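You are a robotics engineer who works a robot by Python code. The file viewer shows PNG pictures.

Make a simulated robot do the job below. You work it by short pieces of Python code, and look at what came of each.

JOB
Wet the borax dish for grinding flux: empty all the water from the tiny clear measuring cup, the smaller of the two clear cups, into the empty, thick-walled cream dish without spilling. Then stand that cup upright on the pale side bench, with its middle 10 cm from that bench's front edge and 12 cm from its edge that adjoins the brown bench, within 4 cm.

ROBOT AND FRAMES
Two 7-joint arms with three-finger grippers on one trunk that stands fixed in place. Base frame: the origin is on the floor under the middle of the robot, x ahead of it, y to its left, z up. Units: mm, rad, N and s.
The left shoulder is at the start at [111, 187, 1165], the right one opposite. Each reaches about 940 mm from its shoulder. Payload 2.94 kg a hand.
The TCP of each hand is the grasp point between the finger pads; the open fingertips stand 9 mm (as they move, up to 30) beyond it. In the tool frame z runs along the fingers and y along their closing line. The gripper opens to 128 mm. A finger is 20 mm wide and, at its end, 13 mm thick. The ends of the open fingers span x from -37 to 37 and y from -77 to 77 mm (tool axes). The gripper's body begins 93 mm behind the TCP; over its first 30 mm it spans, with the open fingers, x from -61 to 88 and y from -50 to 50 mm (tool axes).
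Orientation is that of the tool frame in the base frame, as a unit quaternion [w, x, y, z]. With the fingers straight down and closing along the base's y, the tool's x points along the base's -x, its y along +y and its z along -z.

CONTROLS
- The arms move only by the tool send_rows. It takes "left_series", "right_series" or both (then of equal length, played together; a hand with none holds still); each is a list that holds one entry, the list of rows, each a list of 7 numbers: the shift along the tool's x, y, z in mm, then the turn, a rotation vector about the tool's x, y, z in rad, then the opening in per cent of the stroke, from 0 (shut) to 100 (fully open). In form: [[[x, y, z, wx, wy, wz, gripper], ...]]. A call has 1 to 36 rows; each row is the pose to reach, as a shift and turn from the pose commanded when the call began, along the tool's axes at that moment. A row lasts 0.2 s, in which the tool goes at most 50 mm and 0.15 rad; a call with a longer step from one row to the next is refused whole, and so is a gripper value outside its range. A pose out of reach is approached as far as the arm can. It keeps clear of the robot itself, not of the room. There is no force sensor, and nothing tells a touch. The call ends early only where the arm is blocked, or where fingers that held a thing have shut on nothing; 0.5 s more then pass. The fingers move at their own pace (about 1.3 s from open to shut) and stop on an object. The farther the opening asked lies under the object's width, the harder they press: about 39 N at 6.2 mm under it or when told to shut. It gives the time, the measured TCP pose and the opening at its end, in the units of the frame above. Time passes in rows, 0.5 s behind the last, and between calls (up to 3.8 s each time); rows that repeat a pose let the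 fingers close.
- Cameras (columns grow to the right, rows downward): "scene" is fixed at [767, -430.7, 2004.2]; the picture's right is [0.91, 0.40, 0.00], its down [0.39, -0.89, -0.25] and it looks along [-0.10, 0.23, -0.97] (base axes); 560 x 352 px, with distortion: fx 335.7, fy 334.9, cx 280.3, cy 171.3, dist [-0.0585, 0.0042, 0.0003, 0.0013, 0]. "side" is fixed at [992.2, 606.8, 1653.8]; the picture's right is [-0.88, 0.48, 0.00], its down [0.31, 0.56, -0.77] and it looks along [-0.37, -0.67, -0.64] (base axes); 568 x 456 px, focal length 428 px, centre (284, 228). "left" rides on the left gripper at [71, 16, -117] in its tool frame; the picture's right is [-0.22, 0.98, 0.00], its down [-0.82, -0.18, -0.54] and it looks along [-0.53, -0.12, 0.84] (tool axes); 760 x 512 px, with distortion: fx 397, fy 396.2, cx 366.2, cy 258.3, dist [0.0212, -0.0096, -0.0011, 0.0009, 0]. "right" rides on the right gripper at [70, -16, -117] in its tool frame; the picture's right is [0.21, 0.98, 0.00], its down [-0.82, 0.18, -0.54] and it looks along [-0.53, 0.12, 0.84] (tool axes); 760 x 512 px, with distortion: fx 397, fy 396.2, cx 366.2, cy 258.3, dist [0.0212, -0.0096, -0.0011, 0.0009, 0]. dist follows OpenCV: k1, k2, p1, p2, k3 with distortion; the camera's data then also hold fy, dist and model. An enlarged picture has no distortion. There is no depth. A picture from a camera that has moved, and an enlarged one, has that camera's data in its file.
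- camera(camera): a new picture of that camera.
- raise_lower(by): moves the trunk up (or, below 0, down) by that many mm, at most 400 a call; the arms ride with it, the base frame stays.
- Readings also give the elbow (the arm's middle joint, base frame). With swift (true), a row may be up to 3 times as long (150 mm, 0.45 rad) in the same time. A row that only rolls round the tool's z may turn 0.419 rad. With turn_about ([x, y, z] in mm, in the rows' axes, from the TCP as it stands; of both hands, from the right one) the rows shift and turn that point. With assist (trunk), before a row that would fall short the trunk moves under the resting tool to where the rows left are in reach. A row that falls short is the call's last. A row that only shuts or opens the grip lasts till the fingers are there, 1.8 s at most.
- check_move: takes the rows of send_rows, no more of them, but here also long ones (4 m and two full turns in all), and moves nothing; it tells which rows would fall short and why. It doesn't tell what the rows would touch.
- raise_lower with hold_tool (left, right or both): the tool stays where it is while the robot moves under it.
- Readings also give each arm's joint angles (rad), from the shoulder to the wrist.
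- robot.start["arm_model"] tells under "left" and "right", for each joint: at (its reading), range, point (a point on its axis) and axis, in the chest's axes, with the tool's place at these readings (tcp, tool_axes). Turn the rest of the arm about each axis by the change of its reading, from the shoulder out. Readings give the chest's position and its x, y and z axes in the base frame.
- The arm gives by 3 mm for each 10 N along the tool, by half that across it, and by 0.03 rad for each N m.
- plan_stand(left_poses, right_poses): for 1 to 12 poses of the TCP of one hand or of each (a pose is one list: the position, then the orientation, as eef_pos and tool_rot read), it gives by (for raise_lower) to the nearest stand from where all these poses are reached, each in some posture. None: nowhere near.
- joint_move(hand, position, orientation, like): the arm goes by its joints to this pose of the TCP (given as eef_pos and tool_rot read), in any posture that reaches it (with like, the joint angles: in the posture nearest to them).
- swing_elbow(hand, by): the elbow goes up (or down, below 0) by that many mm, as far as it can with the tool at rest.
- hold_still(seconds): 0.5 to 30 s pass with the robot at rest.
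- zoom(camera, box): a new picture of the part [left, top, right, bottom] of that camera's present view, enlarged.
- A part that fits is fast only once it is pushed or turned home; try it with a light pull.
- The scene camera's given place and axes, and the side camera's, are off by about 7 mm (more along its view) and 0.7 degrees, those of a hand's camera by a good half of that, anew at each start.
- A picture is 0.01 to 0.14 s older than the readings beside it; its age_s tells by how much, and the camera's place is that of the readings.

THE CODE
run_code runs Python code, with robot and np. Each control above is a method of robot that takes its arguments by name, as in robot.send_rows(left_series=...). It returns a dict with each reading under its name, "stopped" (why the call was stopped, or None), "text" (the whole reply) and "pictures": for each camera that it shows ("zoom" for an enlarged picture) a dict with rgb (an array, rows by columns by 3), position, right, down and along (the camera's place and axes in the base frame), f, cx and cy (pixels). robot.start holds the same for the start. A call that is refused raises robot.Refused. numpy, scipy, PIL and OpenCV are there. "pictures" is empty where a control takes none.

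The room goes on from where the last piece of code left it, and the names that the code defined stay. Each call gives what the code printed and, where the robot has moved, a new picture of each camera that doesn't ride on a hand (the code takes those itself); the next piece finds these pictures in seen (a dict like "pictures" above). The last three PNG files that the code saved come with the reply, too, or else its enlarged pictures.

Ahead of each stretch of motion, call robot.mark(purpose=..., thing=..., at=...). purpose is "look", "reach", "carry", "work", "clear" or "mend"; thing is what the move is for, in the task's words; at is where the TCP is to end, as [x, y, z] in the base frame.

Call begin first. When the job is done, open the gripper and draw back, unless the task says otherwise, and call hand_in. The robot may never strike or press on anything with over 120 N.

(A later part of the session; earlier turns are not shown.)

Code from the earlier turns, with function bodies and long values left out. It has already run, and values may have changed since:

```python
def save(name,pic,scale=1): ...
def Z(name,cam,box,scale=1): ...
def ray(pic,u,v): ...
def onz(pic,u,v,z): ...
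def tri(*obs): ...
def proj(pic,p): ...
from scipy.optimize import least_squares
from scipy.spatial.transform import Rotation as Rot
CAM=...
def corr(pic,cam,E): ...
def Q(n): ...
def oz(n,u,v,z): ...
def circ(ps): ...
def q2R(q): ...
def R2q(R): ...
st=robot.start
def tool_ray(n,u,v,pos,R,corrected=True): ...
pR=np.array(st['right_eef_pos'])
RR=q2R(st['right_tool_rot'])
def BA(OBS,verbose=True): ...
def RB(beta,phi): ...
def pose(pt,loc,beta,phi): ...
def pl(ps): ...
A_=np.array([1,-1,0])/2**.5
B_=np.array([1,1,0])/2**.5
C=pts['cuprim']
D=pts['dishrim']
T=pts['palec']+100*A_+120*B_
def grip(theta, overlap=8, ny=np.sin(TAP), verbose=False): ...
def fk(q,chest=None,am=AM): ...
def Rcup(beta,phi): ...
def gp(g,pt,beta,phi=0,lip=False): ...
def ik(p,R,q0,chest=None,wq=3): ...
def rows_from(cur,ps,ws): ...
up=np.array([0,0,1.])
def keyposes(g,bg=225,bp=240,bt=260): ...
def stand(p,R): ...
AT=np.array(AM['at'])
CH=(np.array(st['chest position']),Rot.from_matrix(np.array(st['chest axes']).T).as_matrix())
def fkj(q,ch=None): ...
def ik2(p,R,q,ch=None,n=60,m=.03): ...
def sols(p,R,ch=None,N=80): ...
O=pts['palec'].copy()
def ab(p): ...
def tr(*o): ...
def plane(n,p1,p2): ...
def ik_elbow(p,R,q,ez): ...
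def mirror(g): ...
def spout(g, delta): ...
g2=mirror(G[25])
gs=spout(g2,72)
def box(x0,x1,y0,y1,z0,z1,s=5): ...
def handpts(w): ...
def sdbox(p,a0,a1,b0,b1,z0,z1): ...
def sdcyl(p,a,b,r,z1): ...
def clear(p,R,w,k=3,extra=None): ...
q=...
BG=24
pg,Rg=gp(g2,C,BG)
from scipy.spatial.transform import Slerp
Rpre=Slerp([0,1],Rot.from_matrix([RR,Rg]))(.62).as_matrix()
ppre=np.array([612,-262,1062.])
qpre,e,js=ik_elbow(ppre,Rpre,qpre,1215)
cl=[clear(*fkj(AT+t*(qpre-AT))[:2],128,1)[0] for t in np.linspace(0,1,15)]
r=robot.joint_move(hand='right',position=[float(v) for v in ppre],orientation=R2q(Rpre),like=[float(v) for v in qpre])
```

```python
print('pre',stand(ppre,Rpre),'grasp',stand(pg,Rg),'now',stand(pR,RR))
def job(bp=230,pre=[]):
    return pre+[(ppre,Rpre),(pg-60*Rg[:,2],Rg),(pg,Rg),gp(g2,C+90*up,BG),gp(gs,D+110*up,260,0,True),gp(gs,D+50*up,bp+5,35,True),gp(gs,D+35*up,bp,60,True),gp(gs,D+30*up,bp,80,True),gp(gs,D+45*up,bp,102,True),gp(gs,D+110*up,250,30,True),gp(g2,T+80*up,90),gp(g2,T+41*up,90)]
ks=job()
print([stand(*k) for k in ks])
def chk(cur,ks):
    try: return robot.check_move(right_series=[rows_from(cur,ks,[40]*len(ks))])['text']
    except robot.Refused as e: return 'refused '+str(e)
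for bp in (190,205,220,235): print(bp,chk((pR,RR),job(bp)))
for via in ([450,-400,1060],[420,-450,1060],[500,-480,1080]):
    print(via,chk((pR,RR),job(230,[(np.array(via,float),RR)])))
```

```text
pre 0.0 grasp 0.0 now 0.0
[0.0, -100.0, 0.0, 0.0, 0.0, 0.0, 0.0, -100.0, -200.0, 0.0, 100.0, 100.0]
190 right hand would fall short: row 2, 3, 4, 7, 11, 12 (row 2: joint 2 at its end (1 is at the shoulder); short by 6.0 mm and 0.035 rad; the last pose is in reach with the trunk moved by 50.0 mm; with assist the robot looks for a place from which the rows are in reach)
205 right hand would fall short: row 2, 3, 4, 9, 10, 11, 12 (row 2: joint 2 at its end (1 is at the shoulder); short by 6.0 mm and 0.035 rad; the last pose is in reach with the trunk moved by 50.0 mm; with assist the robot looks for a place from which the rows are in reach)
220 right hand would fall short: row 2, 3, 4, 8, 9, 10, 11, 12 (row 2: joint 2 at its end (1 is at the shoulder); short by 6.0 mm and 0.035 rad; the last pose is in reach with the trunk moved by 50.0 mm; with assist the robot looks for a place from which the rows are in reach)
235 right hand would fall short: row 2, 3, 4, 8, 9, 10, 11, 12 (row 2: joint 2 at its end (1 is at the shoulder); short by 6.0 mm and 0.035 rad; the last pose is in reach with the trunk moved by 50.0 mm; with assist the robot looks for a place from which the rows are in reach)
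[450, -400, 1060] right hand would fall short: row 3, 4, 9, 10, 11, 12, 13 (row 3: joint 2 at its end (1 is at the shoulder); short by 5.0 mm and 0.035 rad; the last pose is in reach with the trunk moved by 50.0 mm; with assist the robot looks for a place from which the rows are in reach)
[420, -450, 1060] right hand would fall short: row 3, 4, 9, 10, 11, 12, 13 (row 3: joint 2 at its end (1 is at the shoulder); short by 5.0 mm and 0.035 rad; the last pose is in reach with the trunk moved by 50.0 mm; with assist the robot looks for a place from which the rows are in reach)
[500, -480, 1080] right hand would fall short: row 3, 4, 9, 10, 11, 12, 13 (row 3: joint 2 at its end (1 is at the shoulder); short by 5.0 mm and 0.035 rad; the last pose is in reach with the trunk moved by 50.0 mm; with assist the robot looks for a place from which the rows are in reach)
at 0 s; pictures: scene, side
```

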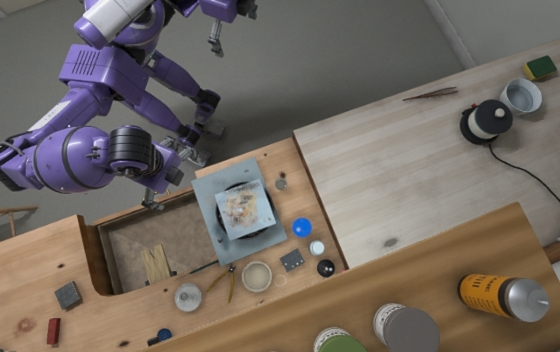

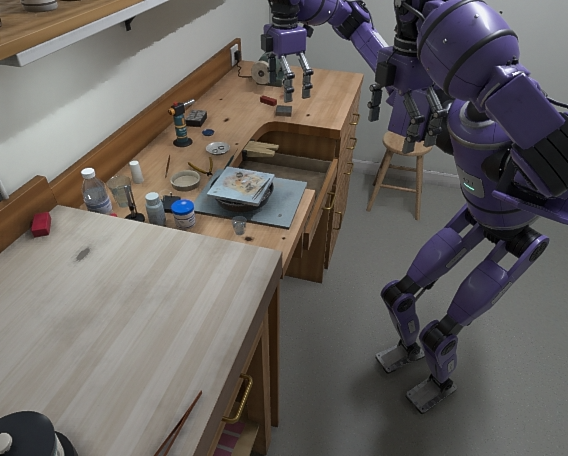

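```python
done=False
for pp,fr,pitch,ez in (([585,-320,1105.],.45,8,1215),([560,-370,1115.],.35,14,1205),([530,-390,1130.],.25,20,1200)):
    Rp=Rot.from_euler('y',-pitch,degrees=True).as_matrix()@Slerp([0,1],Rot.from_matrix([RR,Rg]))(fr).as_matrix();pp=np.array(pp)
    q,e,js=ik_elbow(pp,Rp,qpre,ez)
    cl=min(clear(*fkj(AT+t*(q-AT))[:2],128,1)[0] for t in np.linspace(0,1,15));print(q.round(2),js[3].round(),js[5].round(),Rp[:,2].round(2),cl)
    try:
        r=robot.joint_move(hand='right',position=[float(v) for v in pp],orientation=R2q(Rp),like=[float(v) for v in q]);done=True;break
    except robot.Refused as ex: print(ex)
if done:
    print(r['text']);last=r
    save('R1',robot.camera(camera='right')['pictures']['right']);CAM['R1']='right'
```

```text
[ 1.75  1.62 -0.72  1.94  1.55 -1.74  1.3 ] [ 275. -511. 1215.] [ 508. -295. 1329.] [ 0.32 -0.11 -0.94] (116.8, 'tweez')
it found no way there; nothing moved
[ 1.18  1.74 -0.13  1.96  1.58 -1.67  1.07] [ 216. -536. 1205.] [ 468. -352. 1334.] [ 0.39 -0.07 -0.92] (126.0, 'tweez')
clock: 1.7
left_eef_pos: [413.2, 24.0, 1260.0]
left_tool_rot: [0.0, 0.0, 1.0, -0.001]
left_width: 127.8
left_joint angles: [2.574, 1.04, -1.044, 1.829, 2.253, -1.96, 1.583]
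left_elbow: [389.1, 329.5, 1352.7]
right_eef_pos: [559.6, -370.1, 1112.4]
right_tool_rot: [0.201, 0.204, 0.958, 0.004]
right_width: 128.1
right_joint angles: [1.168, 1.737, -0.117, 1.965, 1.58, -1.67, 1.072]
right_elbow: [219.5, -532.9, 1204.8]
trunk travel left (down, up): [-356.0, 191.0]
chest position: [64.3, -0.3, 1148.4]
chest axes: [[0.851, 0.0, -0.5251], [-0.0001, 1.0, 0.0], [0.5251, 0.0001, 0.851]]
at 2 s; pictures: scene, side, R1.png
```

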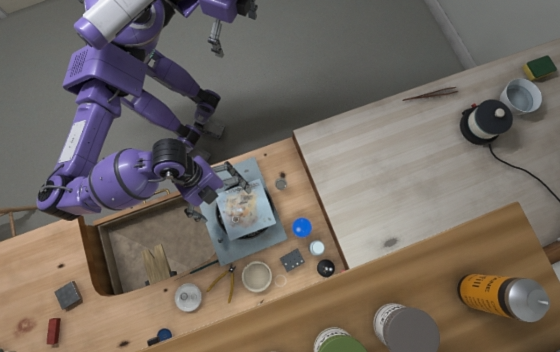

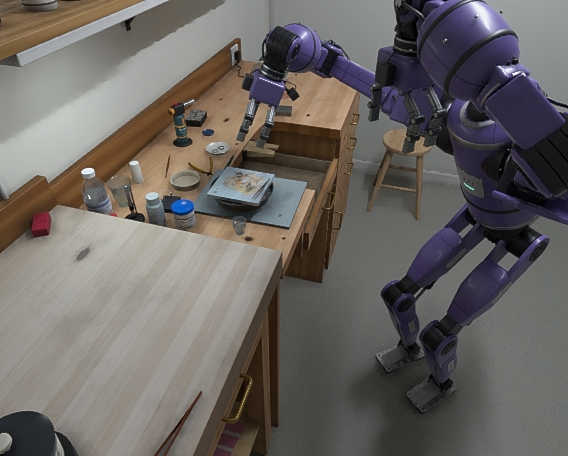

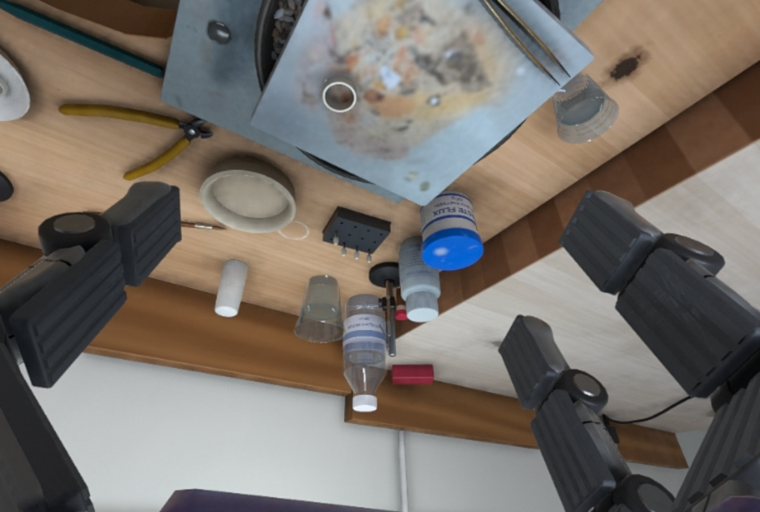

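```python
def cur(r=None):
    r=last if r is None else r
    return np.array(r['right_eef_pos'],float),q2R(r['right_tool_rot'])
print(last['right_tool_rot'],R2q(Rp),pp)
for bp in (190,205,220,230,240): print(bp,chk(cur(),job(bp)))
```

```text
[0.201, 0.204, 0.958, 0.004] [0.20129441086566227, 0.2030331380827685, 0.9582509613407127, 0.00363319200005028] [ 560. -370. 1115.]
190 right hand would fall short: row 1, 2, 3, 4, 5, 11, 12 (row 1: the arm would meet the robot's body; short by 17.0 mm and 0.052 rad; the last pose is in reach with the trunk moved by 50.0 mm; with assist the robot looks for a place from which the rows are in reach)
205 right hand would fall short: row 1, 2, 3, 4, 5, 11, 12 (row 1: the arm would meet the robot's body; short by 17.0 mm and 0.052 rad; the last pose is in reach with the trunk moved by 50.0 mm; with assist the robot looks for a place from which the rows are in reach)
220 right hand would fall short: row 1, 2, 3, 4, 5, 11, 12 (row 1: the arm would meet the robot's body; short by 17.0 mm and 0.052 rad; the last pose is in reach with the trunk moved by 50.0 mm; with assist the robot looks for a place from which the rows are in reach)
230 right hand would fall short: row 1, 2, 3, 4, 5, 11, 12 (row 1: the arm would meet the robot's body; short by 17.0 mm and 0.052 rad; the last pose is in reach with the trunk moved by 50.0 mm; with assist the robot looks for a place from which the rows are in reach)
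240 right hand would fall short: row 1, 2, 3, 4, 5, 11, 12 (row 1: the arm would meet the robot's body; short by 17.0 mm and 0.052 rad; the last pose is in reach with the trunk moved by 50.0 mm; with assist the robot looks for a place from which the rows are in reach)
at 2 s; pictures: scene, side
```

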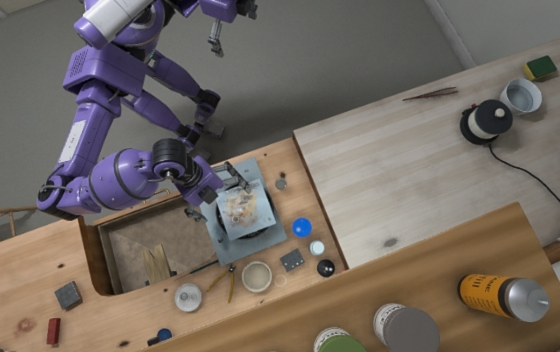

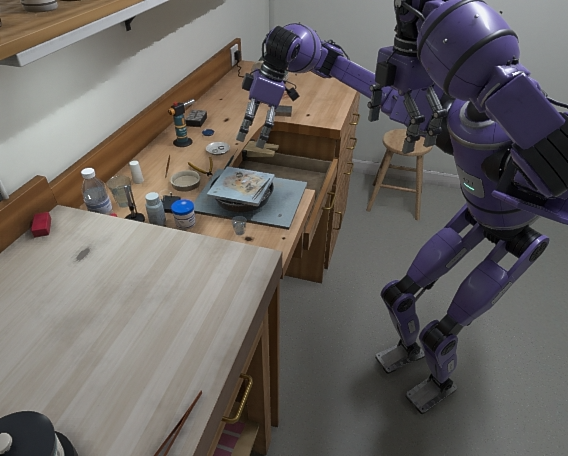

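```python
robot.mark(purpose='reach',thing='tiny clear measuring cup',at=[float(v) for v in pg])
r=robot.raise_lower(by=100,hold_tool='right');print(r['text']);last=r
def setchest(r):
    global CH
    CH=(np.array(r['chest position']),Rot.from_matrix(np.array(r['chest axes']).T).as_matrix())
setchest(r);print(fkj(np.array(r['right_joint angles']))[0])
for bp in (205,220,230,240): print(bp,chk(cur(),job(bp)))
```

```text
clock: 3.2
left_eef_pos: [411.1, 24.7, 1306.9]
left_tool_rot: [-0.001, 0.0, 1.0, -0.001]
left_width: 127.8
left_joint angles: [2.594, 1.054, -1.134, 1.799, 2.274, -1.922, 1.517]
left_elbow: [370.1, 330.9, 1409.9]
right_eef_pos: [560.2, -370.7, 1113.1]
right_tool_rot: [0.201, 0.203, 0.958, 0.004]
right_width: 128.1
right_joint angles: [1.033, 1.714, -0.138, 1.998, 1.525, -1.576, 1.086]
right_elbow: [205.6, -541.5, 1237.5]
trunk travel left (down, up): [-398.0, 149.0]
chest position: [57.5, -0.1, 1189.9]
chest axes: [[0.8746, 0.0, -0.4849], [0.0, 1.0, -0.0001], [0.4849, 0.0001, 0.8746]]
stopped: the arm was blocked (arm near the robot's body); the commanded pose is now the measured one
[ 560.78164124 -370.20571219 1113.02772062]
205 right hand would fall short: row 4, 11 (row 4: the arm would meet the robot's body; short by 10.0 mm and 0.0 rad; another posture of the arm reaches the last pose; with assist the robot looks for a place from which the rows are in reach)
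220 right hand would fall short: row 4, 11 (row 4: the arm would meet the robot's body; short by 10.0 mm and 0.0 rad; another posture of the arm reaches the last pose; with assist the robot looks for a place from which the rows are in reach)
230 right hand would fall short: row 4, 11 (row 4: the arm would meet the robot's body; short by 10.0 mm and 0.0 rad; another posture of the arm reaches the last pose; with assist the robot looks for a place from which the rows are in reach)
240 right hand would fall short: row 4, 11 (row 4: the arm would meet the robot's body; short by 10.0 mm and 0.0 rad; another posture of the arm reaches the last pose; with assist the robot looks for a place from which the rows are in reach)
at 3 s; pictures: scene, side
```

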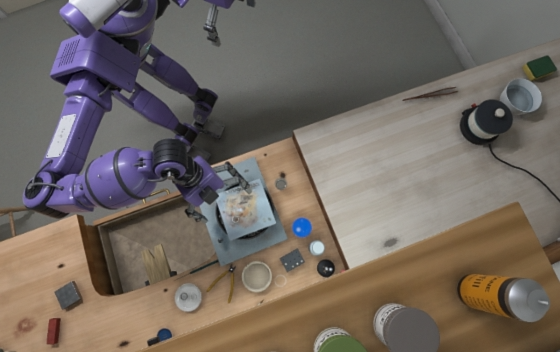

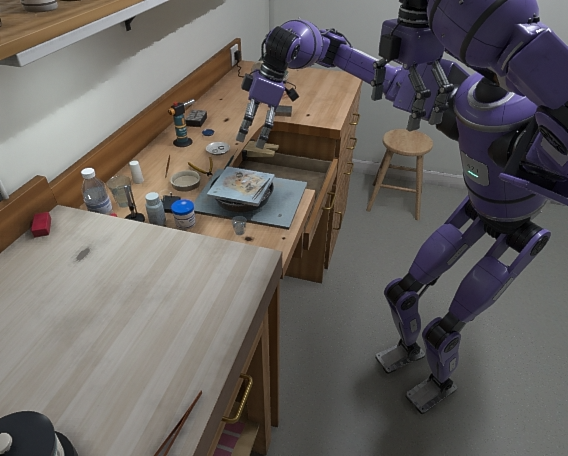

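```python
base=[(ppre,Rpre),(pg-60*Rg[:,2],Rg),(pg,Rg)]
for b in (0,24,50,75):
    for h in (90,115):
        print('lift',b,h,chk(cur(),base+[gp(g2,C+40*up,BG),gp(g2,C+h*up+20*A_,b)])[:110])
pour=[gp(g2,C+75*up,BG),gp(gs,D+110*up,260,0,True),gp(gs,D+50*up,235,35,True),gp(gs,D+35*up,230,60,True),gp(gs,D+30*up,230,80,True),gp(gs,D+45*up,230,102,True),gp(gs,D+110*up,250,30,True)]
for b in (60,90,120):
    for h in (70,95):
        print('place',b,h,chk(cur(),base+pour+[gp(g2,T+h*up,b),gp(g2,T+41*up,b)])[:110])
```

```text
lift 0 90 right hand would fall short: row 5 (row 5: the arm would meet the robot's body; short by 36.0 mm and 0.279 rad
lift 0 115 right hand would fall short: row 5 (row 5: the arm would meet the robot's body; short by 58.0 mm and 0.314 rad
lift 24 90 every row is in reach
lift 24 115 right hand would fall short: row 5 (row 5: the arm would meet the robot's body; short by 28.0 mm and 0.0 rad; 
lift 50 90 every row is in reach
lift 50 115 every row is in reach
lift 75 90 every row is in reach
lift 75 115 every row is in reach
place 60 70 right hand would fall short: row 11 (row 11: the arm would meet the robot's body; short by 141.0 mm and 0.367 
place 60 95 right hand would fall short: row 11, 12 (row 11: the arm would meet the robot's body; short by 177.0 mm and 0.
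place 90 70 right hand would fall short: row 11 (row 11: the arm would meet the robot's body; short by 49.0 mm and 0.175 r
place 90 95 right hand would fall short: row 11 (row 11: the arm would meet the robot's body; short by 79.0 mm and 0.279 r
place 120 70 right hand would fall short: row 11 (row 11: the arm would meet the robot's body; short by 60.0 mm and 0.279 r
place 120 95 right hand would fall short: row 11, 12 (row 11: the arm would meet the robot's body; short by 112.0 mm and 0.
at 3 s; pictures: scene, side
```

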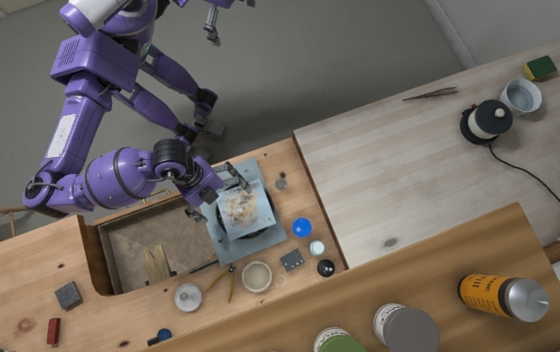

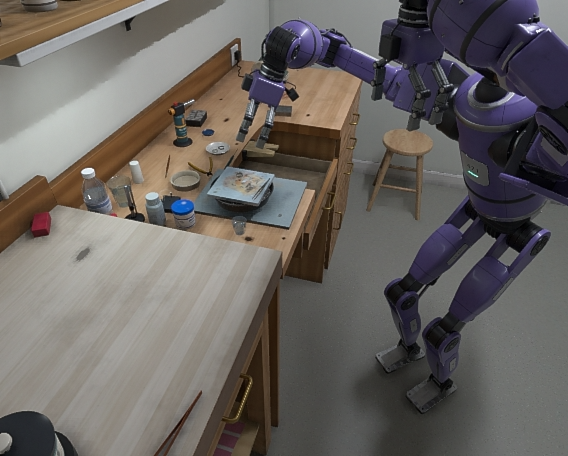

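```python
r=robot.raise_lower(by=70,hold_tool='both');print(r['text']);last=r;setchest(r)
for bp in (205,220,230): print(bp,chk(cur(),job(bp)))
for b in (24,50):
    print('lift',b,chk(cur(),base+[gp(g2,C+40*up,BG),gp(g2,C+120*up+10*A_,b)])[:110])
pour=[gp(g2,C+90*up,BG),gp(gs,D+110*up,260,0,True),gp(gs,D+50*up,235,35,True),gp(gs,D+35*up,220,60,True),gp(gs,D+30*up,220,80,True),gp(gs,D+45*up,220,102,True),gp(gs,D+110*up,250,30,True)]
for b in (75,90,110):
    for h in (70,95):
        print('place',b,h,chk(cur(),base+pour+[gp(g2,T+h*up,b),gp(g2,T+41*up,b)])[:110])
```

```text
clock: 4.0
left_eef_pos: [412.1, 24.8, 1306.7]
left_tool_rot: [0.0, 0.0, 1.0, -0.001]
left_width: 127.8
left_joint angles: [2.573, 1.056, -1.131, 1.813, 2.267, -1.915, 1.52]
left_elbow: [370.3, 332.4, 1412.3]
left hand out of reach, approached as far as the arm can: row 1
right_eef_pos: [560.4, -370.1, 1113.6]
right_tool_rot: [0.201, 0.203, 0.958, 0.004]
right_width: 128.1
right_joint angles: [1.018, 1.709, -0.141, 2.002, 1.515, -1.566, 1.089]
right_elbow: [202.8, -540.2, 1239.4]
trunk travel left (down, up): [-407.0, 141.0]
chest position: [54.7, 0.6, 1196.2]
chest axes: [[0.8781, 0.0, -0.4785], [0.0, 1.0, 0.0001], [0.4785, 0.0, 0.8781]]
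205 right hand would fall short: row 11 (row 11: the arm would meet the robot's body; short by 28.0 mm and 0.105 rad; another posture of the arm reaches the last pose; with assist the robot looks for a place from which the rows are in reach)
220 right hand would fall short: row 11 (row 11: the arm would meet the robot's body; short by 47.0 mm and 0.175 rad; another posture of the arm reaches the last pose; with assist the robot looks for a place from which the rows are in reach)
230 right hand would fall short: row 11 (row 11: the arm would meet the robot's body; short by 48.0 mm and 0.175 rad; another posture of the arm reaches the last pose; with assist the robot looks for a place from which the rows are in reach)
lift 24 right hand would fall short: row 5 (row 5: the arm would meet the robot's body; short by 25.0 mm and 0.0 rad; 
lift 50 every row is in reach
place 75 70 right hand would fall short: row 11 (row 11: the arm would meet the robot's body; short by 57.0 mm and 0.175 r
place 75 95 right hand would fall short: row 11 (row 11: the arm would meet the robot's body; short by 117.0 mm and 0.349 
place 90 70 right hand would fall short: row 11 (row 11: the arm would meet the robot's body; short by 10.0 mm and 0.035 r
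place 90 95 right hand would fall short: row 11 (row 11: the arm would meet the robot's body; short by 77.0 mm and 0.279 r
place 110 70 right hand would fall short: row 11 (row 11: the arm would meet the robot's body; short by 42.0 mm and 0.175 r
place 110 95 right hand would fall short: row 11 (row 11: the arm would meet the robot's body; short by 76.0 mm and 0.314 r
at 4 s; pictures: scene, side
```

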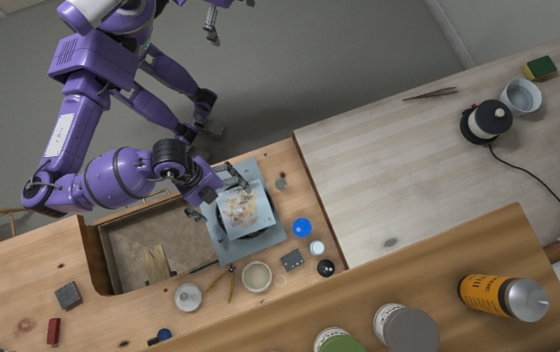

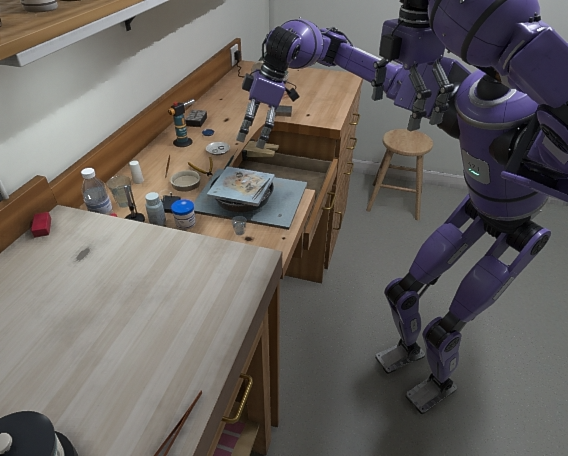

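```python
def AB(a,b,z): return O+a*A_+b*B_+z*up
pour=[gp(g2,C+90*up,35),gp(gs,D+110*up,265,0,True),gp(gs,D+50*up,235,35,True),gp(gs,D+35*up,225,60,True),gp(gs,D+30*up,225,80,True),gp(gs,D+45*up,225,102,True)]
for bt in (75,90,105):
  for h in (65,85):
    for tilt in (15,30):
        pT,RT=gp(g2,T+h*up,bt)
        Rm=Rot.from_euler('y',-tilt,degrees=True).as_matrix()@RT
        ret=[gp(gs,D+110*up,225,50,True),(AB(230,-100,1040),Rm),(AB(140,50,1040),Rm),(pT,RT),gp(g2,T+41*up,bt)]
        p,R=ret[-1];ret+=[(p-40*R[:,2],R),(p-80*R[:,2],R)]
        print(bt,h,tilt,chk(cur(),base+pour+ret)[:130])
```

```text
75 65 15 right hand would fall short: row 13 (row 13: the arm would meet the robot's body; short by 62.0 mm and 0.227 rad; another posture 
75 65 30 right hand would fall short: row 13 (row 13: the arm would meet the robot's body; short by 37.0 mm and 0.262 rad; another posture 
75 85 15 right hand would fall short: row 13 (row 13: the arm would meet the robot's body; short by 65.0 mm and 0.227 rad; another posture 
75 85 30 right hand would fall short: row 13 (row 13: the arm would meet the robot's body; short by 37.0 mm and 0.262 rad; another posture 
90 65 15 right hand would fall short: row 13 (row 13: the arm would meet the robot's body; short by 49.0 mm and 0.175 rad; another posture 
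90 65 30 right hand would fall short: row 13 (row 13: the arm would meet the robot's body; short by 26.0 mm and 0.192 rad; another posture 
90 85 15 right hand would fall short: row 13 (row 13: the arm would meet the robot's body; short by 46.0 mm and 0.175 rad; another posture 
90 85 30 right hand would fall short: row 13 (row 13: the arm would meet the robot's body; short by 37.0 mm and 0.279 rad; another posture 
105 65 15 right hand would fall short: row 13 (row 13: the arm would meet the robot's body; short by 34.0 mm and 0.122 rad; another posture 
105 65 30 right hand would fall short: row 13 (row 13: the arm would meet the robot's body; short by 26.0 mm and 0.192 rad; another posture 
105 85 15 right hand would fall short: row 13 (row 13: the arm would meet the robot's body; short by 49.0 mm and 0.192 rad; another posture 
105 85 30 right hand would fall short: row 13 (row 13: the arm would meet the robot's body; short by 28.0 mm and 0.209 rad; another posture
at 4 s; pictures: scene, side
```

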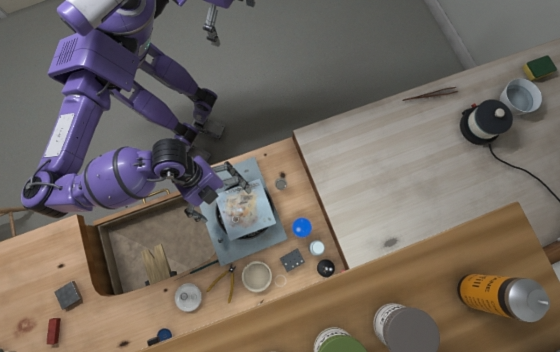

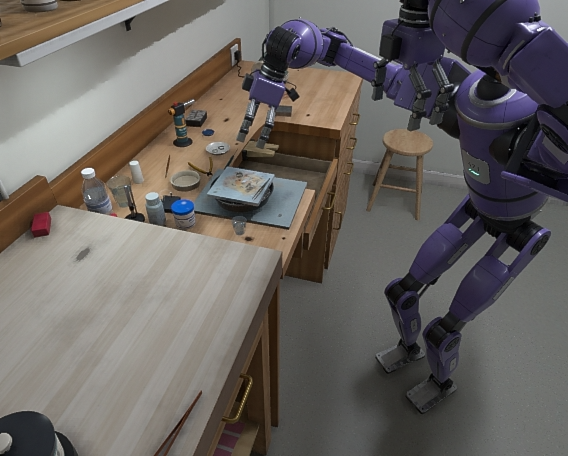

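```python
from scipy.interpolate import PchipInterpolator, CubicSpline
from scipy.spatial.transform import RotationSpline
def ease(n,a=1,b=1):
    t=np.arange(1,n+1)/n
    return t*t*(3-2*t)
def bez(pts_,s):
    p=np.array(pts_,float)
    while len(p)>1: p=p[:-1]*(1-s)+p[1:]*s
    return p[0]
def steps(c,ps):
    a=[c]+ps
    return max(np.linalg.norm(a[i+1][0]-a[i][0]) for i in range(len(ps))),max(Rot.from_matrix(a[i][1].T@a[i+1][1]).magnitude() for i in range(len(ps)))
def go(ps,ws,ref=None,**kw):
    global last
    c=cur() if ref is None else ref
    r=robot.send_rows(right_series=[rows_from(c,ps,ws)],**kw);last=r;setchest(r)
    print('\n'.join(l for l in r['text'].split('\n') if not l.startswith(('left_','chest axes'))))
    p,R=cur();print('err',(p-ps[-1][0]).round(1),np.degrees(Rot.from_matrix(R@ps[-1][1].T).as_rotvec()).round(2))
    return r
p0,R0=cur();p1=pg-55*Rg[:,2]
sl=Slerp([0,1],Rot.from_matrix([R0,Rg]))
ss=ease(11);ps=[(bez([p0,[620,-280,1070],pg-85*Rg[:,2],p1],s),sl(s).as_matrix()) for s in ss]
ws=[128-(128-44)*min(1,(i+1)/8) for i in range(11)]
print(steps(cur(),ps),[clear(p,R,w,1)[0] for (p,R),w in zip(ps,ws)]);t=chk(cur(),ps+[(pg,Rg)]);print(t)
assert 'every row' in t
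robot.mark(purpose='reach',thing='tiny clear measuring cup',at=[float(v) for v in pg])
go(ps,ws)
save('R2',robot.camera(camera='right')['pictures']['right']);CAM['R2']='right'
```

```text
(np.float64(35.44181532308141), 0.10356310788086355) [(116.0, 'tweez'), (103.3, 'tweez'), (87.4, 'tweez'), (71.1, 'tweez'), (53.3, 'tweez'), (35.6, 'tweez'), (21.9, 'tweez'), (24.6, 'tweez'), (23.8, 'tweez'), (21.9, 'board'), (21.0, 'board')]
every row is in reach
clock: 5.2
right_eef_pos: [584.8, -325.6, 1091.7]
right_tool_rot: [0.204, 0.266, 0.942, -0.006]
right_width: 75.5
right_joint angles: [1.269, 1.484, -0.346, 2.012, 1.326, -1.742, 1.319]
right_elbow: [270.3, -516.6, 1190.6]
right joints allow a turn about the tool's z of: [1.745, -4.363]
trunk travel left (down, up): [-404.0, 143.0]
chest position: [53.1, 0.3, 1196.4]
stopped in row 5 (left hand): the arm was blocked (arm near the robot's body); the commanded pose is now the measured one
err [ -54.5 -120.3   91.1] [-0.32  3.97 35.88]
at 5 s; pictures: scene, side, R2.png
```

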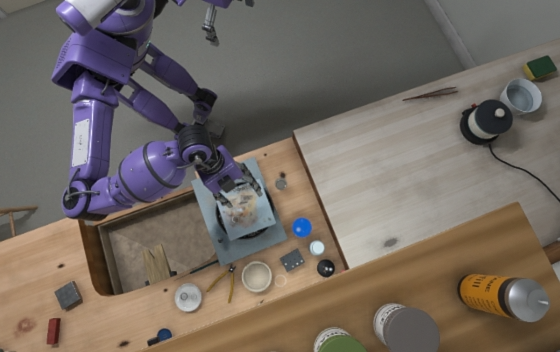

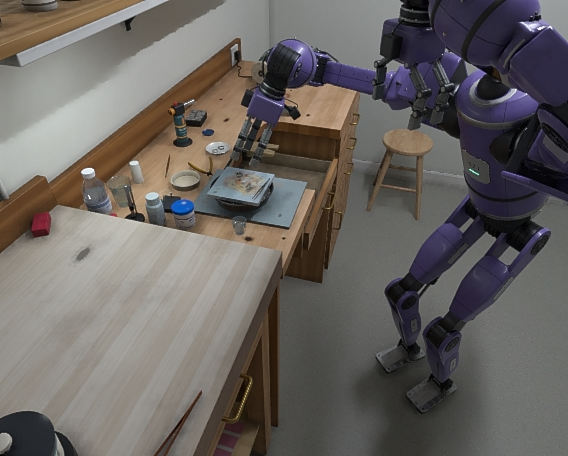

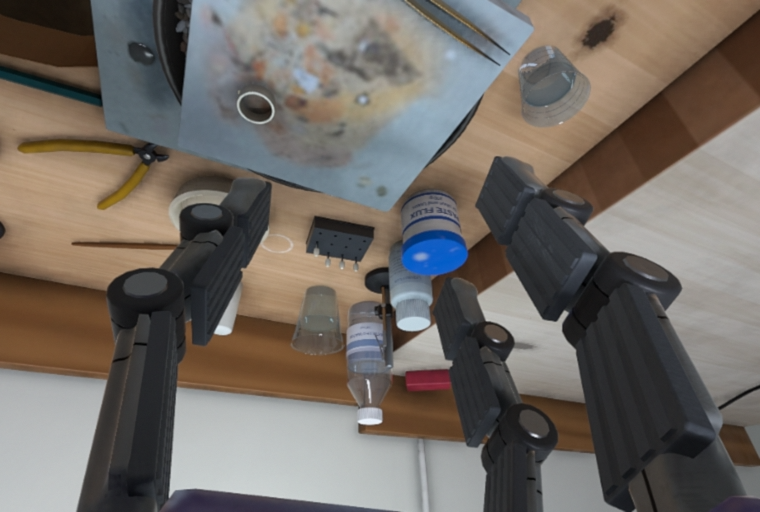

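```python
print(last['text'])
def curL(): return np.array(last['left_eef_pos'],float),q2R(last['left_tool_rot'])
AL=st['arm_model']['left']
def simL(dp,drot=(0,0,0)):
    q=np.array(last['left_joint angles']);p,R,_=fk(q,CH,AL)
    for s in np.linspace(.1,1,10):
        pt=p+s*np.array(dp);Rt=Rot.from_rotvec(s*np.array(drot)).as_matrix()@R;q0=q.copy()
        def r(q):
            a,b,_=fk(q,CH,AL);return np.r_[a-pt,300*Rot.from_matrix(b@Rt.T).as_rotvec(),3*(q-q0)]
        q=least_squares(r,q).x
    return q.round(2),fk(q,CH,AL)[2][3].round()
pl0,Rl0=curL()
for dp in ([40,0,0],[-40,0,0],[0,40,0],[0,-40,0],[0,0,40],[0,0,-40],[50,0,-30],[60,40,-20]):
    t=robot.check_move(left_series=[rows_from((pl0,Rl0),[(pl0+dp,Rl0)],[128])])['text']
    print(dp,simL(dp),t[:140])
```

```text
clock: 5.2
left_eef_pos: [410.6, 24.1, 1306.4]
left_tool_rot: [0.001, 0.0, 1.0, 0.0]
left_width: 127.8
left_joint angles: [2.573, 1.056, -1.129, 1.813, 2.265, -1.915, 1.52]
left_elbow: [370.3, 332.4, 1412.3]
right_eef_pos: [584.8, -325.6, 1091.7]
right_tool_rot: [0.204, 0.266, 0.942, -0.006]
right_width: 75.5
right_joint angles: [1.269, 1.484, -0.346, 2.012, 1.326, -1.742, 1.319]
right_elbow: [270.3, -516.6, 1190.6]
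right joints allow a turn about the tool's z of: [1.745, -4.363]
trunk travel left (down, up): [-404.0, 143.0]
chest position: [53.1, 0.3, 1196.4]
chest axes: [[0.8786, 0.0004, -0.4775], [-0.0001, 1.0, 0.0006], [0.4775, -0.0004, 0.8786]]
stopped in row 5 (left hand): the arm was blocked (arm near the robot's body); the commanded pose is now the measured one
[40, 0, 0] (array([ 2.55,  1.03, -1.15,  1.71,  2.19, -1.94,  1.42]), array([ 378.,  324., 1407.])) every row is in reach
[-40, 0, 0] (array([ 2.61,  1.08, -1.11,  1.91,  2.34, -1.88,  1.61]), array([ 359.,  339., 1422.])) every row is in reach
[0, 40, 0] (array([ 2.55,  1.16, -1.11,  1.86,  2.28, -1.94,  1.47]), array([ 354.,  367., 1404.])) every row is in reach
[0, -40, 0] (array([ 2.6 ,  0.95, -1.15,  1.75,  2.25, -1.89,  1.56]), array([ 379.,  298., 1422.])) every row is in reach
[0, 0, 40] (array([ 2.63,  1.03, -1.12,  1.7 ,  2.29, -1.99,  1.5 ]), array([ 363.,  321., 1430.])) every row is in reach
[0, 0, -40] (array([ 2.51,  1.08, -1.14,  1.91,  2.23, -1.84,  1.54]), array([ 374.,  343., 1398.])) every row is in reach
[50, 0, -30] (array([ 2.5 ,  1.04, -1.17,  1.75,  2.15, -1.89,  1.42]), array([ 384.,  330., 1393.])) every row is in reach
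[60, 40, -20] (array([ 2.48,  1.12, -1.15,  1.74,  2.15, -1.94,  1.34]), array([ 372.,  358., 1388.])) every row is in reach
at 5 s; pictures: scene, side
```

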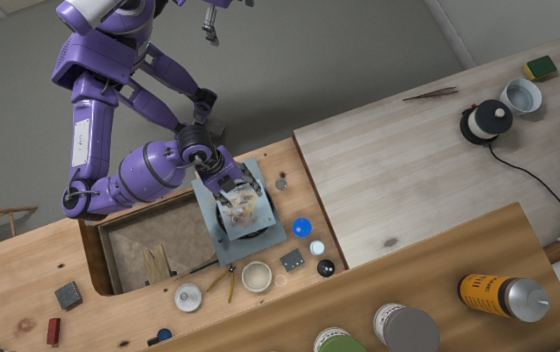

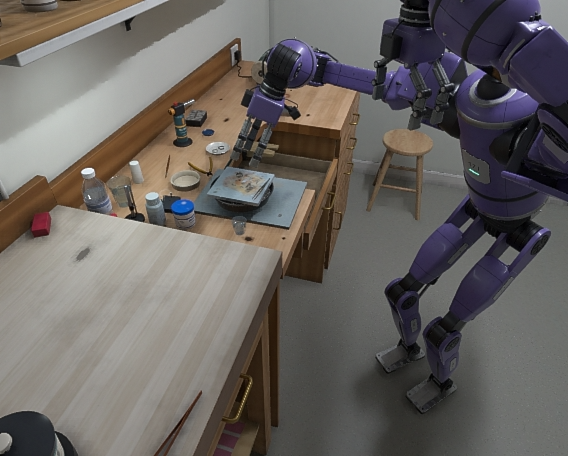

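```python
Z('sh1','side',[340,0,568,200],2);Z('sh2','scene',[20,0,300,175],2)
for dp in ([0,200,0],[0,0,-200],[-150,0,0],[-100,150,-100],[150,0,0],[0,150,-200],[60,100,-250],[-50,200,-300]):
    t=robot.check_move(left_series=[rows_from((pl0,Rl0),[(pl0+np.array(dp)*s,Rl0) for s in np.linspace(.1,1,10)],[128]*10)])['text']
    print(dp,simL(dp),t[:160])
```

```text
[0, 200, 0] (array([ 2.45,  1.54, -1.05,  1.91,  2.26, -2.09,  1.15]), array([ 272.,  473., 1362.])) every row is in reach
[0, 0, -200] (array([ 2.28,  1.1 , -1.26,  2.2 ,  1.97, -1.58,  1.63]), array([ 399.,  362., 1331.])) every row is in reach
[-150, 0, 0] (array([ 2.74,  1.1 , -1.04,  2.11,  2.55, -1.78,  1.85]), array([ 330.,  341., 1453.])) left hand would fall short: row 10 (row 10: the arm would meet the robot's body; short by 9.0 mm and 0.0 rad; the last pose is in reach with the trunk moved by 
[-100, 150, -100] (array([ 2.41,  1.64, -1.03,  2.4 ,  2.39, -1.79,  1.44]), array([ 246.,  493., 1351.])) every row is in reach
[150, 0, 0] (array([ 2.51,  0.9 , -1.22,  1.33,  2.01, -1.99,  1.12]), array([ 402.,  283., 1395.])) every row is in reach
[0, 150, -200] (array([ 2.15,  1.57, -1.2 ,  2.32,  2.  , -1.63,  1.28]), array([ 284.,  487., 1314.])) every row is in reach
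[60, 100, -250] (array([ 2.09,  1.34, -1.29,  2.17,  1.84, -1.56,  1.31]), array([ 351.,  442., 1292.])) every row is in reach
[-50, 200, -300] (array([ 1.95,  1.79, -1.33,  2.56,  1.77, -1.4 ,  1.21]), array([ 213.,  526., 1295.])) left hand would fall short: row 9, 10 (row 9: joint 1, 4 at its end (1 is at the shoulder); short by 8.0 mm and 0.0 rad; another posture of the arm reaches the
at 5 s; pictures: scene, side, sh1.png, sh2.png
```

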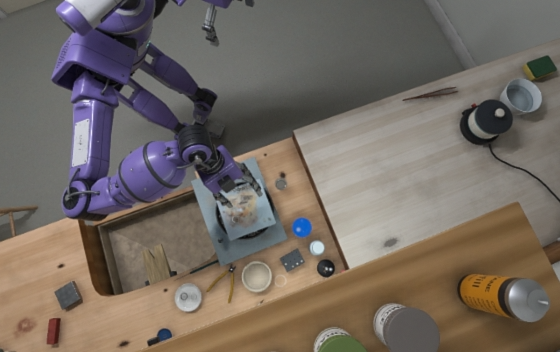

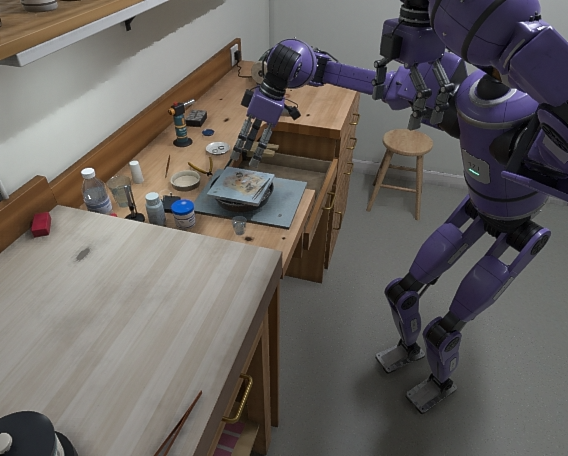

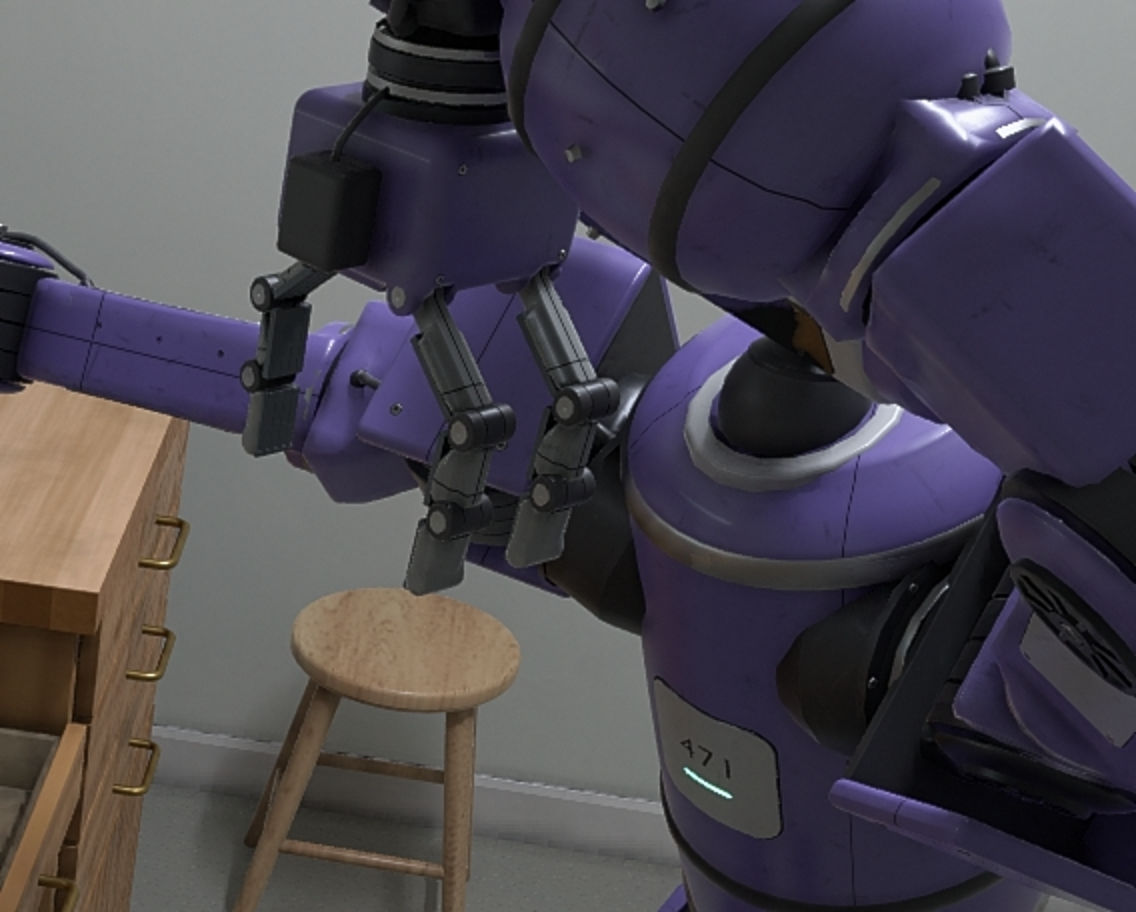

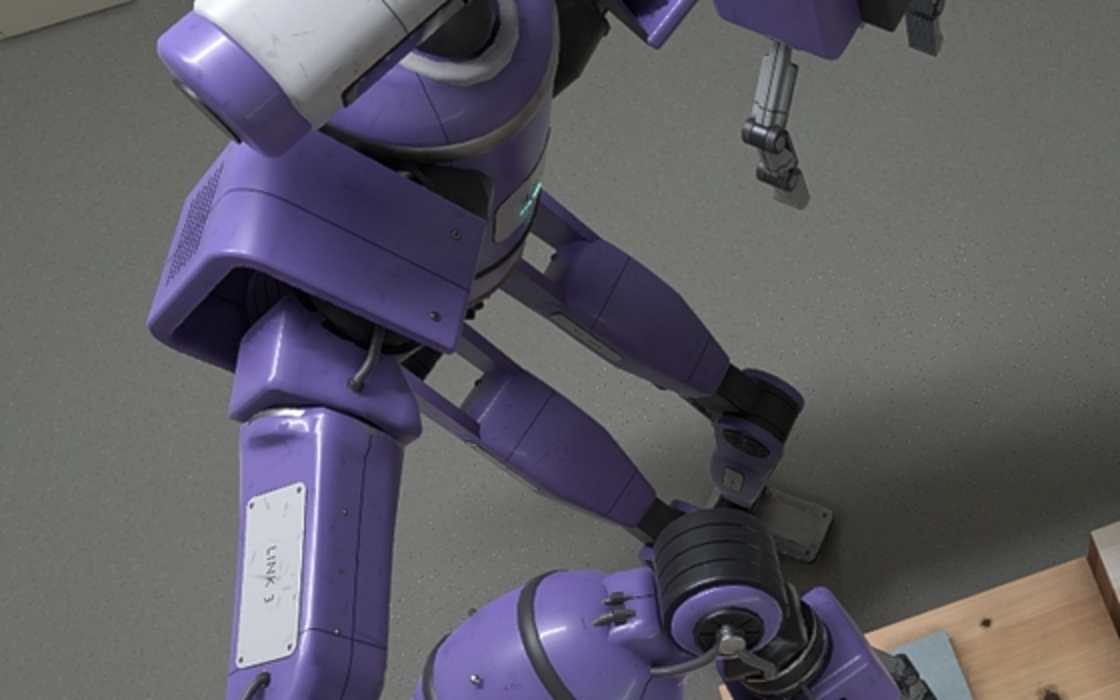

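```python
def fkL(q):
    p,R,js=fk(q,CH,AL);return p,Rot.from_matrix(R).as_matrix()
qL=np.array(last['left_joint angles']);qR=np.array(last['right_joint angles'])
for q2 in (0.7,1.05,1.4):
    q1s=np.arange(2.8,1.0,-.1)
    ks=[fkL(np.array([q1,q2,-1.3,.45,1.8,-1.2,1.5])) for q1 in q1s]
    try: t=robot.check_move(left_series=[rows_from(curL(),ks,[128]*len(ks))])['text']
    except robot.Refused as ex: t=str(ex)
    print('L',q2,t[:200])
for q1 in (2.6,2.85):
    ks=[fkL(np.array([q1,q2,-1.3,.45,1.8,-1.2,1.5])) for q2 in np.arange(1.1,-.2,-.1)]
    print('L q2 sweep',q1,robot.check_move(left_series=[rows_from(curL(),ks,[128]*len(ks))])['text'][:200])
for q2 in (0.7,1.05,1.4):
    ks=[fkj(np.array([q1,q2,-.5,.45,1.3,-1.2,1.3]))[:2] for q1 in np.arange(1.2,2.9,.1)]
    print('R',q2,chk(cur(),ks)[:200])
```

```text
L 0.7 left hand would fall short: row 4, 6, 7, 8, 9, 10, 11, 12, 13, 14, 15, 16, 17, 18 (row 4: the arm would meet the robot's body; short by 20.0 mm and 0.017 rad; another posture of the arm reaches the la
L 1.05 left hand would fall short: row 4, 6, 7, 8, 9, 10, 11, 12, 13, 14, 15, 16, 17, 18 (row 4: the arm would meet the robot's body; short by 18.0 mm and 0.017 rad; another posture of the arm reaches the la
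L 1.4 left hand would fall short: row 5, 7, 8, 9, 10, 11, 12, 13, 14, 15, 16, 17, 18 (row 5: the arm would meet the robot's body; short by 62.0 mm and 0.105 rad; another posture of the arm reaches the last 
L q2 sweep 2.6 left hand would fall short: row 13 (row 13: the arm would meet the other arm; short by 49.0 mm and 0.07 rad; no clear posture reaches the last pose from here; with assist the robot looks for a place f
L q2 sweep 2.85 left hand would fall short: row 6, 7, 8, 9, 10, 11, 12, 13 (row 6: the arm would meet the robot's body; short by 40.0 mm and 0.052 rad; no clear posture reaches the last pose from here; with assist th
R 0.7 right hand would fall short: row 6, 7, 8, 9, 10, 11, 12, 13, 14, 15, 16, 17 (row 6: the arm would meet the robot's body; short by 72.0 mm and 0.087 rad; no clear posture reaches the last pose from her
R 1.05 right hand would fall short: row 6, 7, 8, 9, 10, 11, 12, 13, 14, 15, 16, 17 (row 6: the arm would meet the robot's body; short by 66.0 mm and 0.087 rad; no clear posture reaches the last pose from her
R 1.4 right hand would fall short: row 6, 7, 8, 9, 10, 11, 12, 13, 14, 15, 16, 17 (row 6: the arm would meet the robot's body; short by 31.0 mm and 0.052 rad; the last pose is in reach with the trunk moved
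at 5 s; pictures: scene, side
```

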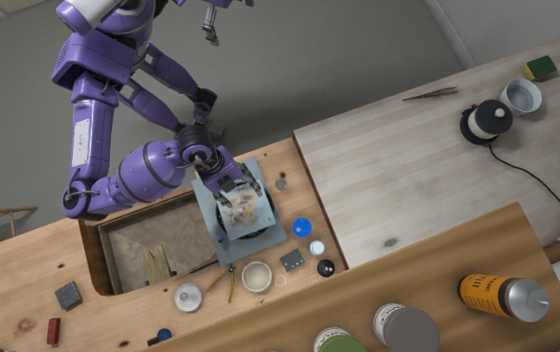

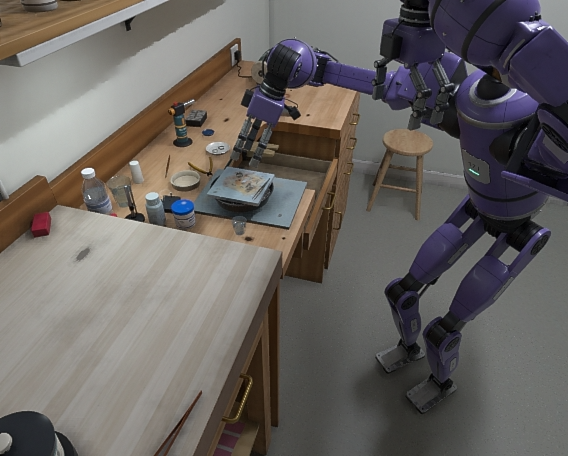

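```python
def chest_at(h):  # h above the start height, extrapolated
    return np.array([64.2-.2*h,0,1148.4+h]),Rot.from_euler('y',31.68-.066*h,degrees=True).as_matrix()
def track(ks,q,ch,n=8):
    p0,R0=fkj(q,ch)[:2];out=[]
    for p,R in ks:
        sl=Slerp([0,1],Rot.from_matrix([R0,R]))
        for s in np.arange(1,n+1)/n: q,e,js=ik2(p0+s*(p-p0),sl(s).as_matrix(),q,ch)
        out.append((q.copy(),e,js));p0,R0=p,R
    return out
ks=job(222)
for h in (48,110,140):
    print(h)
    for q,e,js in track(ks,qR,chest_at(h)): print('  ',q.round(2),round(e,1),js[3].round(),round(np.linalg.norm(js[5]-js[1])))
```

```text
48
   [ 1.49  1.21 -0.55  1.87  1.23 -1.96  1.56] 0.0 [ 351. -456. 1158.] 465
   [ 1.57  1.03 -0.8   1.85  0.98 -1.98  2.14] 0.0 [ 394. -401. 1133.] 471
   [ 1.49  1.03 -0.83  1.79  0.9  -1.85  2.09] 0.0 [ 383. -410. 1113.] 488
   [ 1.63  1.06 -0.78  1.78  1.01 -1.98  2.06] 0.0 [ 395. -406. 1157.] 489
   [ 1.56  1.29 -0.74  1.24  0.98 -1.69  1.68] 0.0 [ 342. -466. 1184.] 606
   [ 1.32  1.31 -0.45  1.13  1.26 -1.45  2.17] 0.0 [ 310. -488. 1149.] 625
   [ 0.9   1.36 -0.13  1.26  1.54 -1.07  2.2 ] 0.0 [ 236. -524. 1117.] 602
   [ 0.66  1.23  0.15  1.26  1.78 -0.89  1.97] 0.0 [ 196. -523. 1061.] 602
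   [ 0.63  1.    0.4   1.19  2.01 -0.9   1.67] 0.0 [ 187. -490.  991.] 615
   [ 1.47  1.33 -0.49  1.04  1.33 -1.59  1.71] 0.0 [ 324. -481. 1181.] 638
   [ 1.79  0.78 -0.84  1.34  1.11 -1.49  0.89] 0.0 [ 448. -305. 1163.] 588
   [ 1.74  0.78 -0.86  1.35  1.07 -1.44  0.9 ] 0.0 [ 444. -308. 1143.] 586
110
   [ 1.33  1.16 -0.61  1.85  1.14 -1.84  1.55] 0.0 [ 332. -457. 1195.] 471
   [ 1.37  0.92 -0.76  1.79  0.82 -1.92  2.08] 0.0 [ 373. -391. 1147.] 487
   [ 1.3   0.92 -0.8   1.7   0.75 -1.79  2.04] 0.0 [ 363. -396. 1129.] 510
   [ 1.42  0.96 -0.73  1.74  0.86 -1.93  2.01] 0.0 [ 378. -396. 1169.] 500
   [ 1.38  1.17 -0.65  1.18  0.87 -1.63  1.66] 0.0 [ 337. -455. 1205.] 616
   [ 1.18  1.15 -0.34  1.05  1.11 -1.41  2.11] 0.0 [ 308. -469. 1166.] 637
   [ 0.84  1.15 -0.03  1.17  1.35 -1.11  2.11] 0.0 [ 240. -497. 1120.] 618
   [ 0.68  1.02  0.22  1.14  1.6  -0.97  1.85] 0.0 [ 206. -487. 1069.] 623
   [ 0.67  0.84  0.46  1.02  1.88 -1.    1.52] 0.0 [ 205. -453. 1023.] 641
   [ 1.3   1.2  -0.38  1.    1.21 -1.54  1.67] 0.0 [ 319. -470. 1203.] 645
   [ 1.62  0.7  -0.8   1.28  1.01 -1.42  0.84] 0.0 [ 431. -295. 1186.] 598
   [ 1.57  0.68 -0.82  1.27  0.98 -1.36  0.84] 0.0 [ 426. -296. 1166.] 600
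140
   [ 1.27  1.13 -0.65  1.83  1.1  -1.78  1.54] 0.0 [ 324. -455. 1213.] 476
   [ 1.3   0.89 -0.78  1.75  0.77 -1.87  2.07] 0.0 [ 364. -388. 1163.] 497
   [ 1.25  0.88 -0.82  1.64  0.71 -1.73  2.03] 0.0 [ 354. -390. 1145.] 523
   [ 1.35  0.92 -0.75  1.71  0.81 -1.88  2.  ] 0.0 [ 368. -394. 1185.] 508
   [ 1.32  1.12 -0.67  1.14  0.84 -1.58  1.67] 0.0 [ 334. -448. 1222.] 623
   [ 1.14  1.1  -0.35  1.    1.09 -1.36  2.08] 0.0 [ 307. -461. 1184.] 645
   [ 0.83  1.09 -0.05  1.11  1.34 -1.07  2.06] 0.0 [ 240. -488. 1138.] 628
   [ 0.68  0.97  0.19  1.06  1.61 -0.95  1.77] 0.0 [ 209. -476. 1091.] 635
   [ 0.69  0.81  0.44  0.91  1.9  -1.02  1.41] 0.0 [ 211. -445. 1052.] 656
   [ 1.25  1.15 -0.39  0.96  1.19 -1.49  1.65] 0.0 [ 317. -464. 1220.] 650
   [ 1.56  0.67 -0.82  1.24  0.98 -1.37  0.83] 0.0 [ 423. -291. 1203.] 606
   [ 1.51  0.65 -0.84  1.22  0.95 -1.31  0.82] 0.0 [ 418. -290. 1184.] 609
at 5 s; pictures: none, as the robot has not moved
```

```python
robot.mark(purpose='mend',thing='left arm, too near the body',at=[float(v) for v in last['left_eef_pos']])
r=robot.swing_elbow(hand='left',by=40);print(r['text']);last=r
if r['left_joint angles'][0]>2.66:
    robot.mark(purpose='reach',thing='tiny clear measuring cup',at=[float(v) for v in pg])
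    r=robot.raise_lower(by=90,hold_tool='right');print(r['text']);last=r;setchest(r)
    for bp in (205,220,230): print(bp,chk(cur(),job(bp)))
```

```text
clock: 6.1
left_eef_pos: [410.9, 25.1, 1305.8]
left_tool_rot: [0.0, 0.0, 1.0, -0.001]
left_width: 127.8
left_joint angles: [2.74, 1.1, -1.367, 1.817, 2.334, -1.805, 1.419]
left_elbow: [338.7, 338.9, 1446.8]
right_eef_pos: [585.9, -325.9, 1092.7]
right_tool_rot: [0.204, 0.265, 0.942, -0.007]
right_width: 75.5
right_joint angles: [1.269, 1.484, -0.346, 2.011, 1.328, -1.742, 1.316]
right_elbow: [266.6, -516.3, 1191.1]
trunk travel left (down, up): [-404.0, 143.0]
chest position: [55.2, -0.3, 1195.2]
chest axes: [[0.8785, 0.0001, -0.4778], [0.0, 1.0, 0.0002], [0.4778, -0.0001, 0.8785]]
clock: 8.2
left_eef_pos: [411.3, 25.8, 1395.3]
left_tool_rot: [0.001, 0.001, 1.0, 0.001]
left_width: 127.8
left_joint angles: [2.719, 1.061, -1.662, 1.758, 2.389, -1.66, 1.215]
left_elbow: [278.4, 330.1, 1580.4]
right_eef_pos: [587.4, -326.0, 1091.0]
right_tool_rot: [0.204, 0.265, 0.942, -0.008]
right_width: 75.5
right_joint angles: [1.037, 1.346, -0.527, 1.951, 1.145, -1.566, 1.312]
right_elbow: [243.2, -511.9, 1247.4]
trunk travel left (down, up): [-494.0, 53.0]
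chest position: [24.6, 0.1, 1290.3]
chest axes: [[0.9501, 0.0, -0.3119], [0.0, 1.0, -0.0001], [0.3119, 0.0001, 0.9501]]
205 every row is in reach
220 every row is in reach
230 every row is in reach
at 8 s; pictures: scene, side
```

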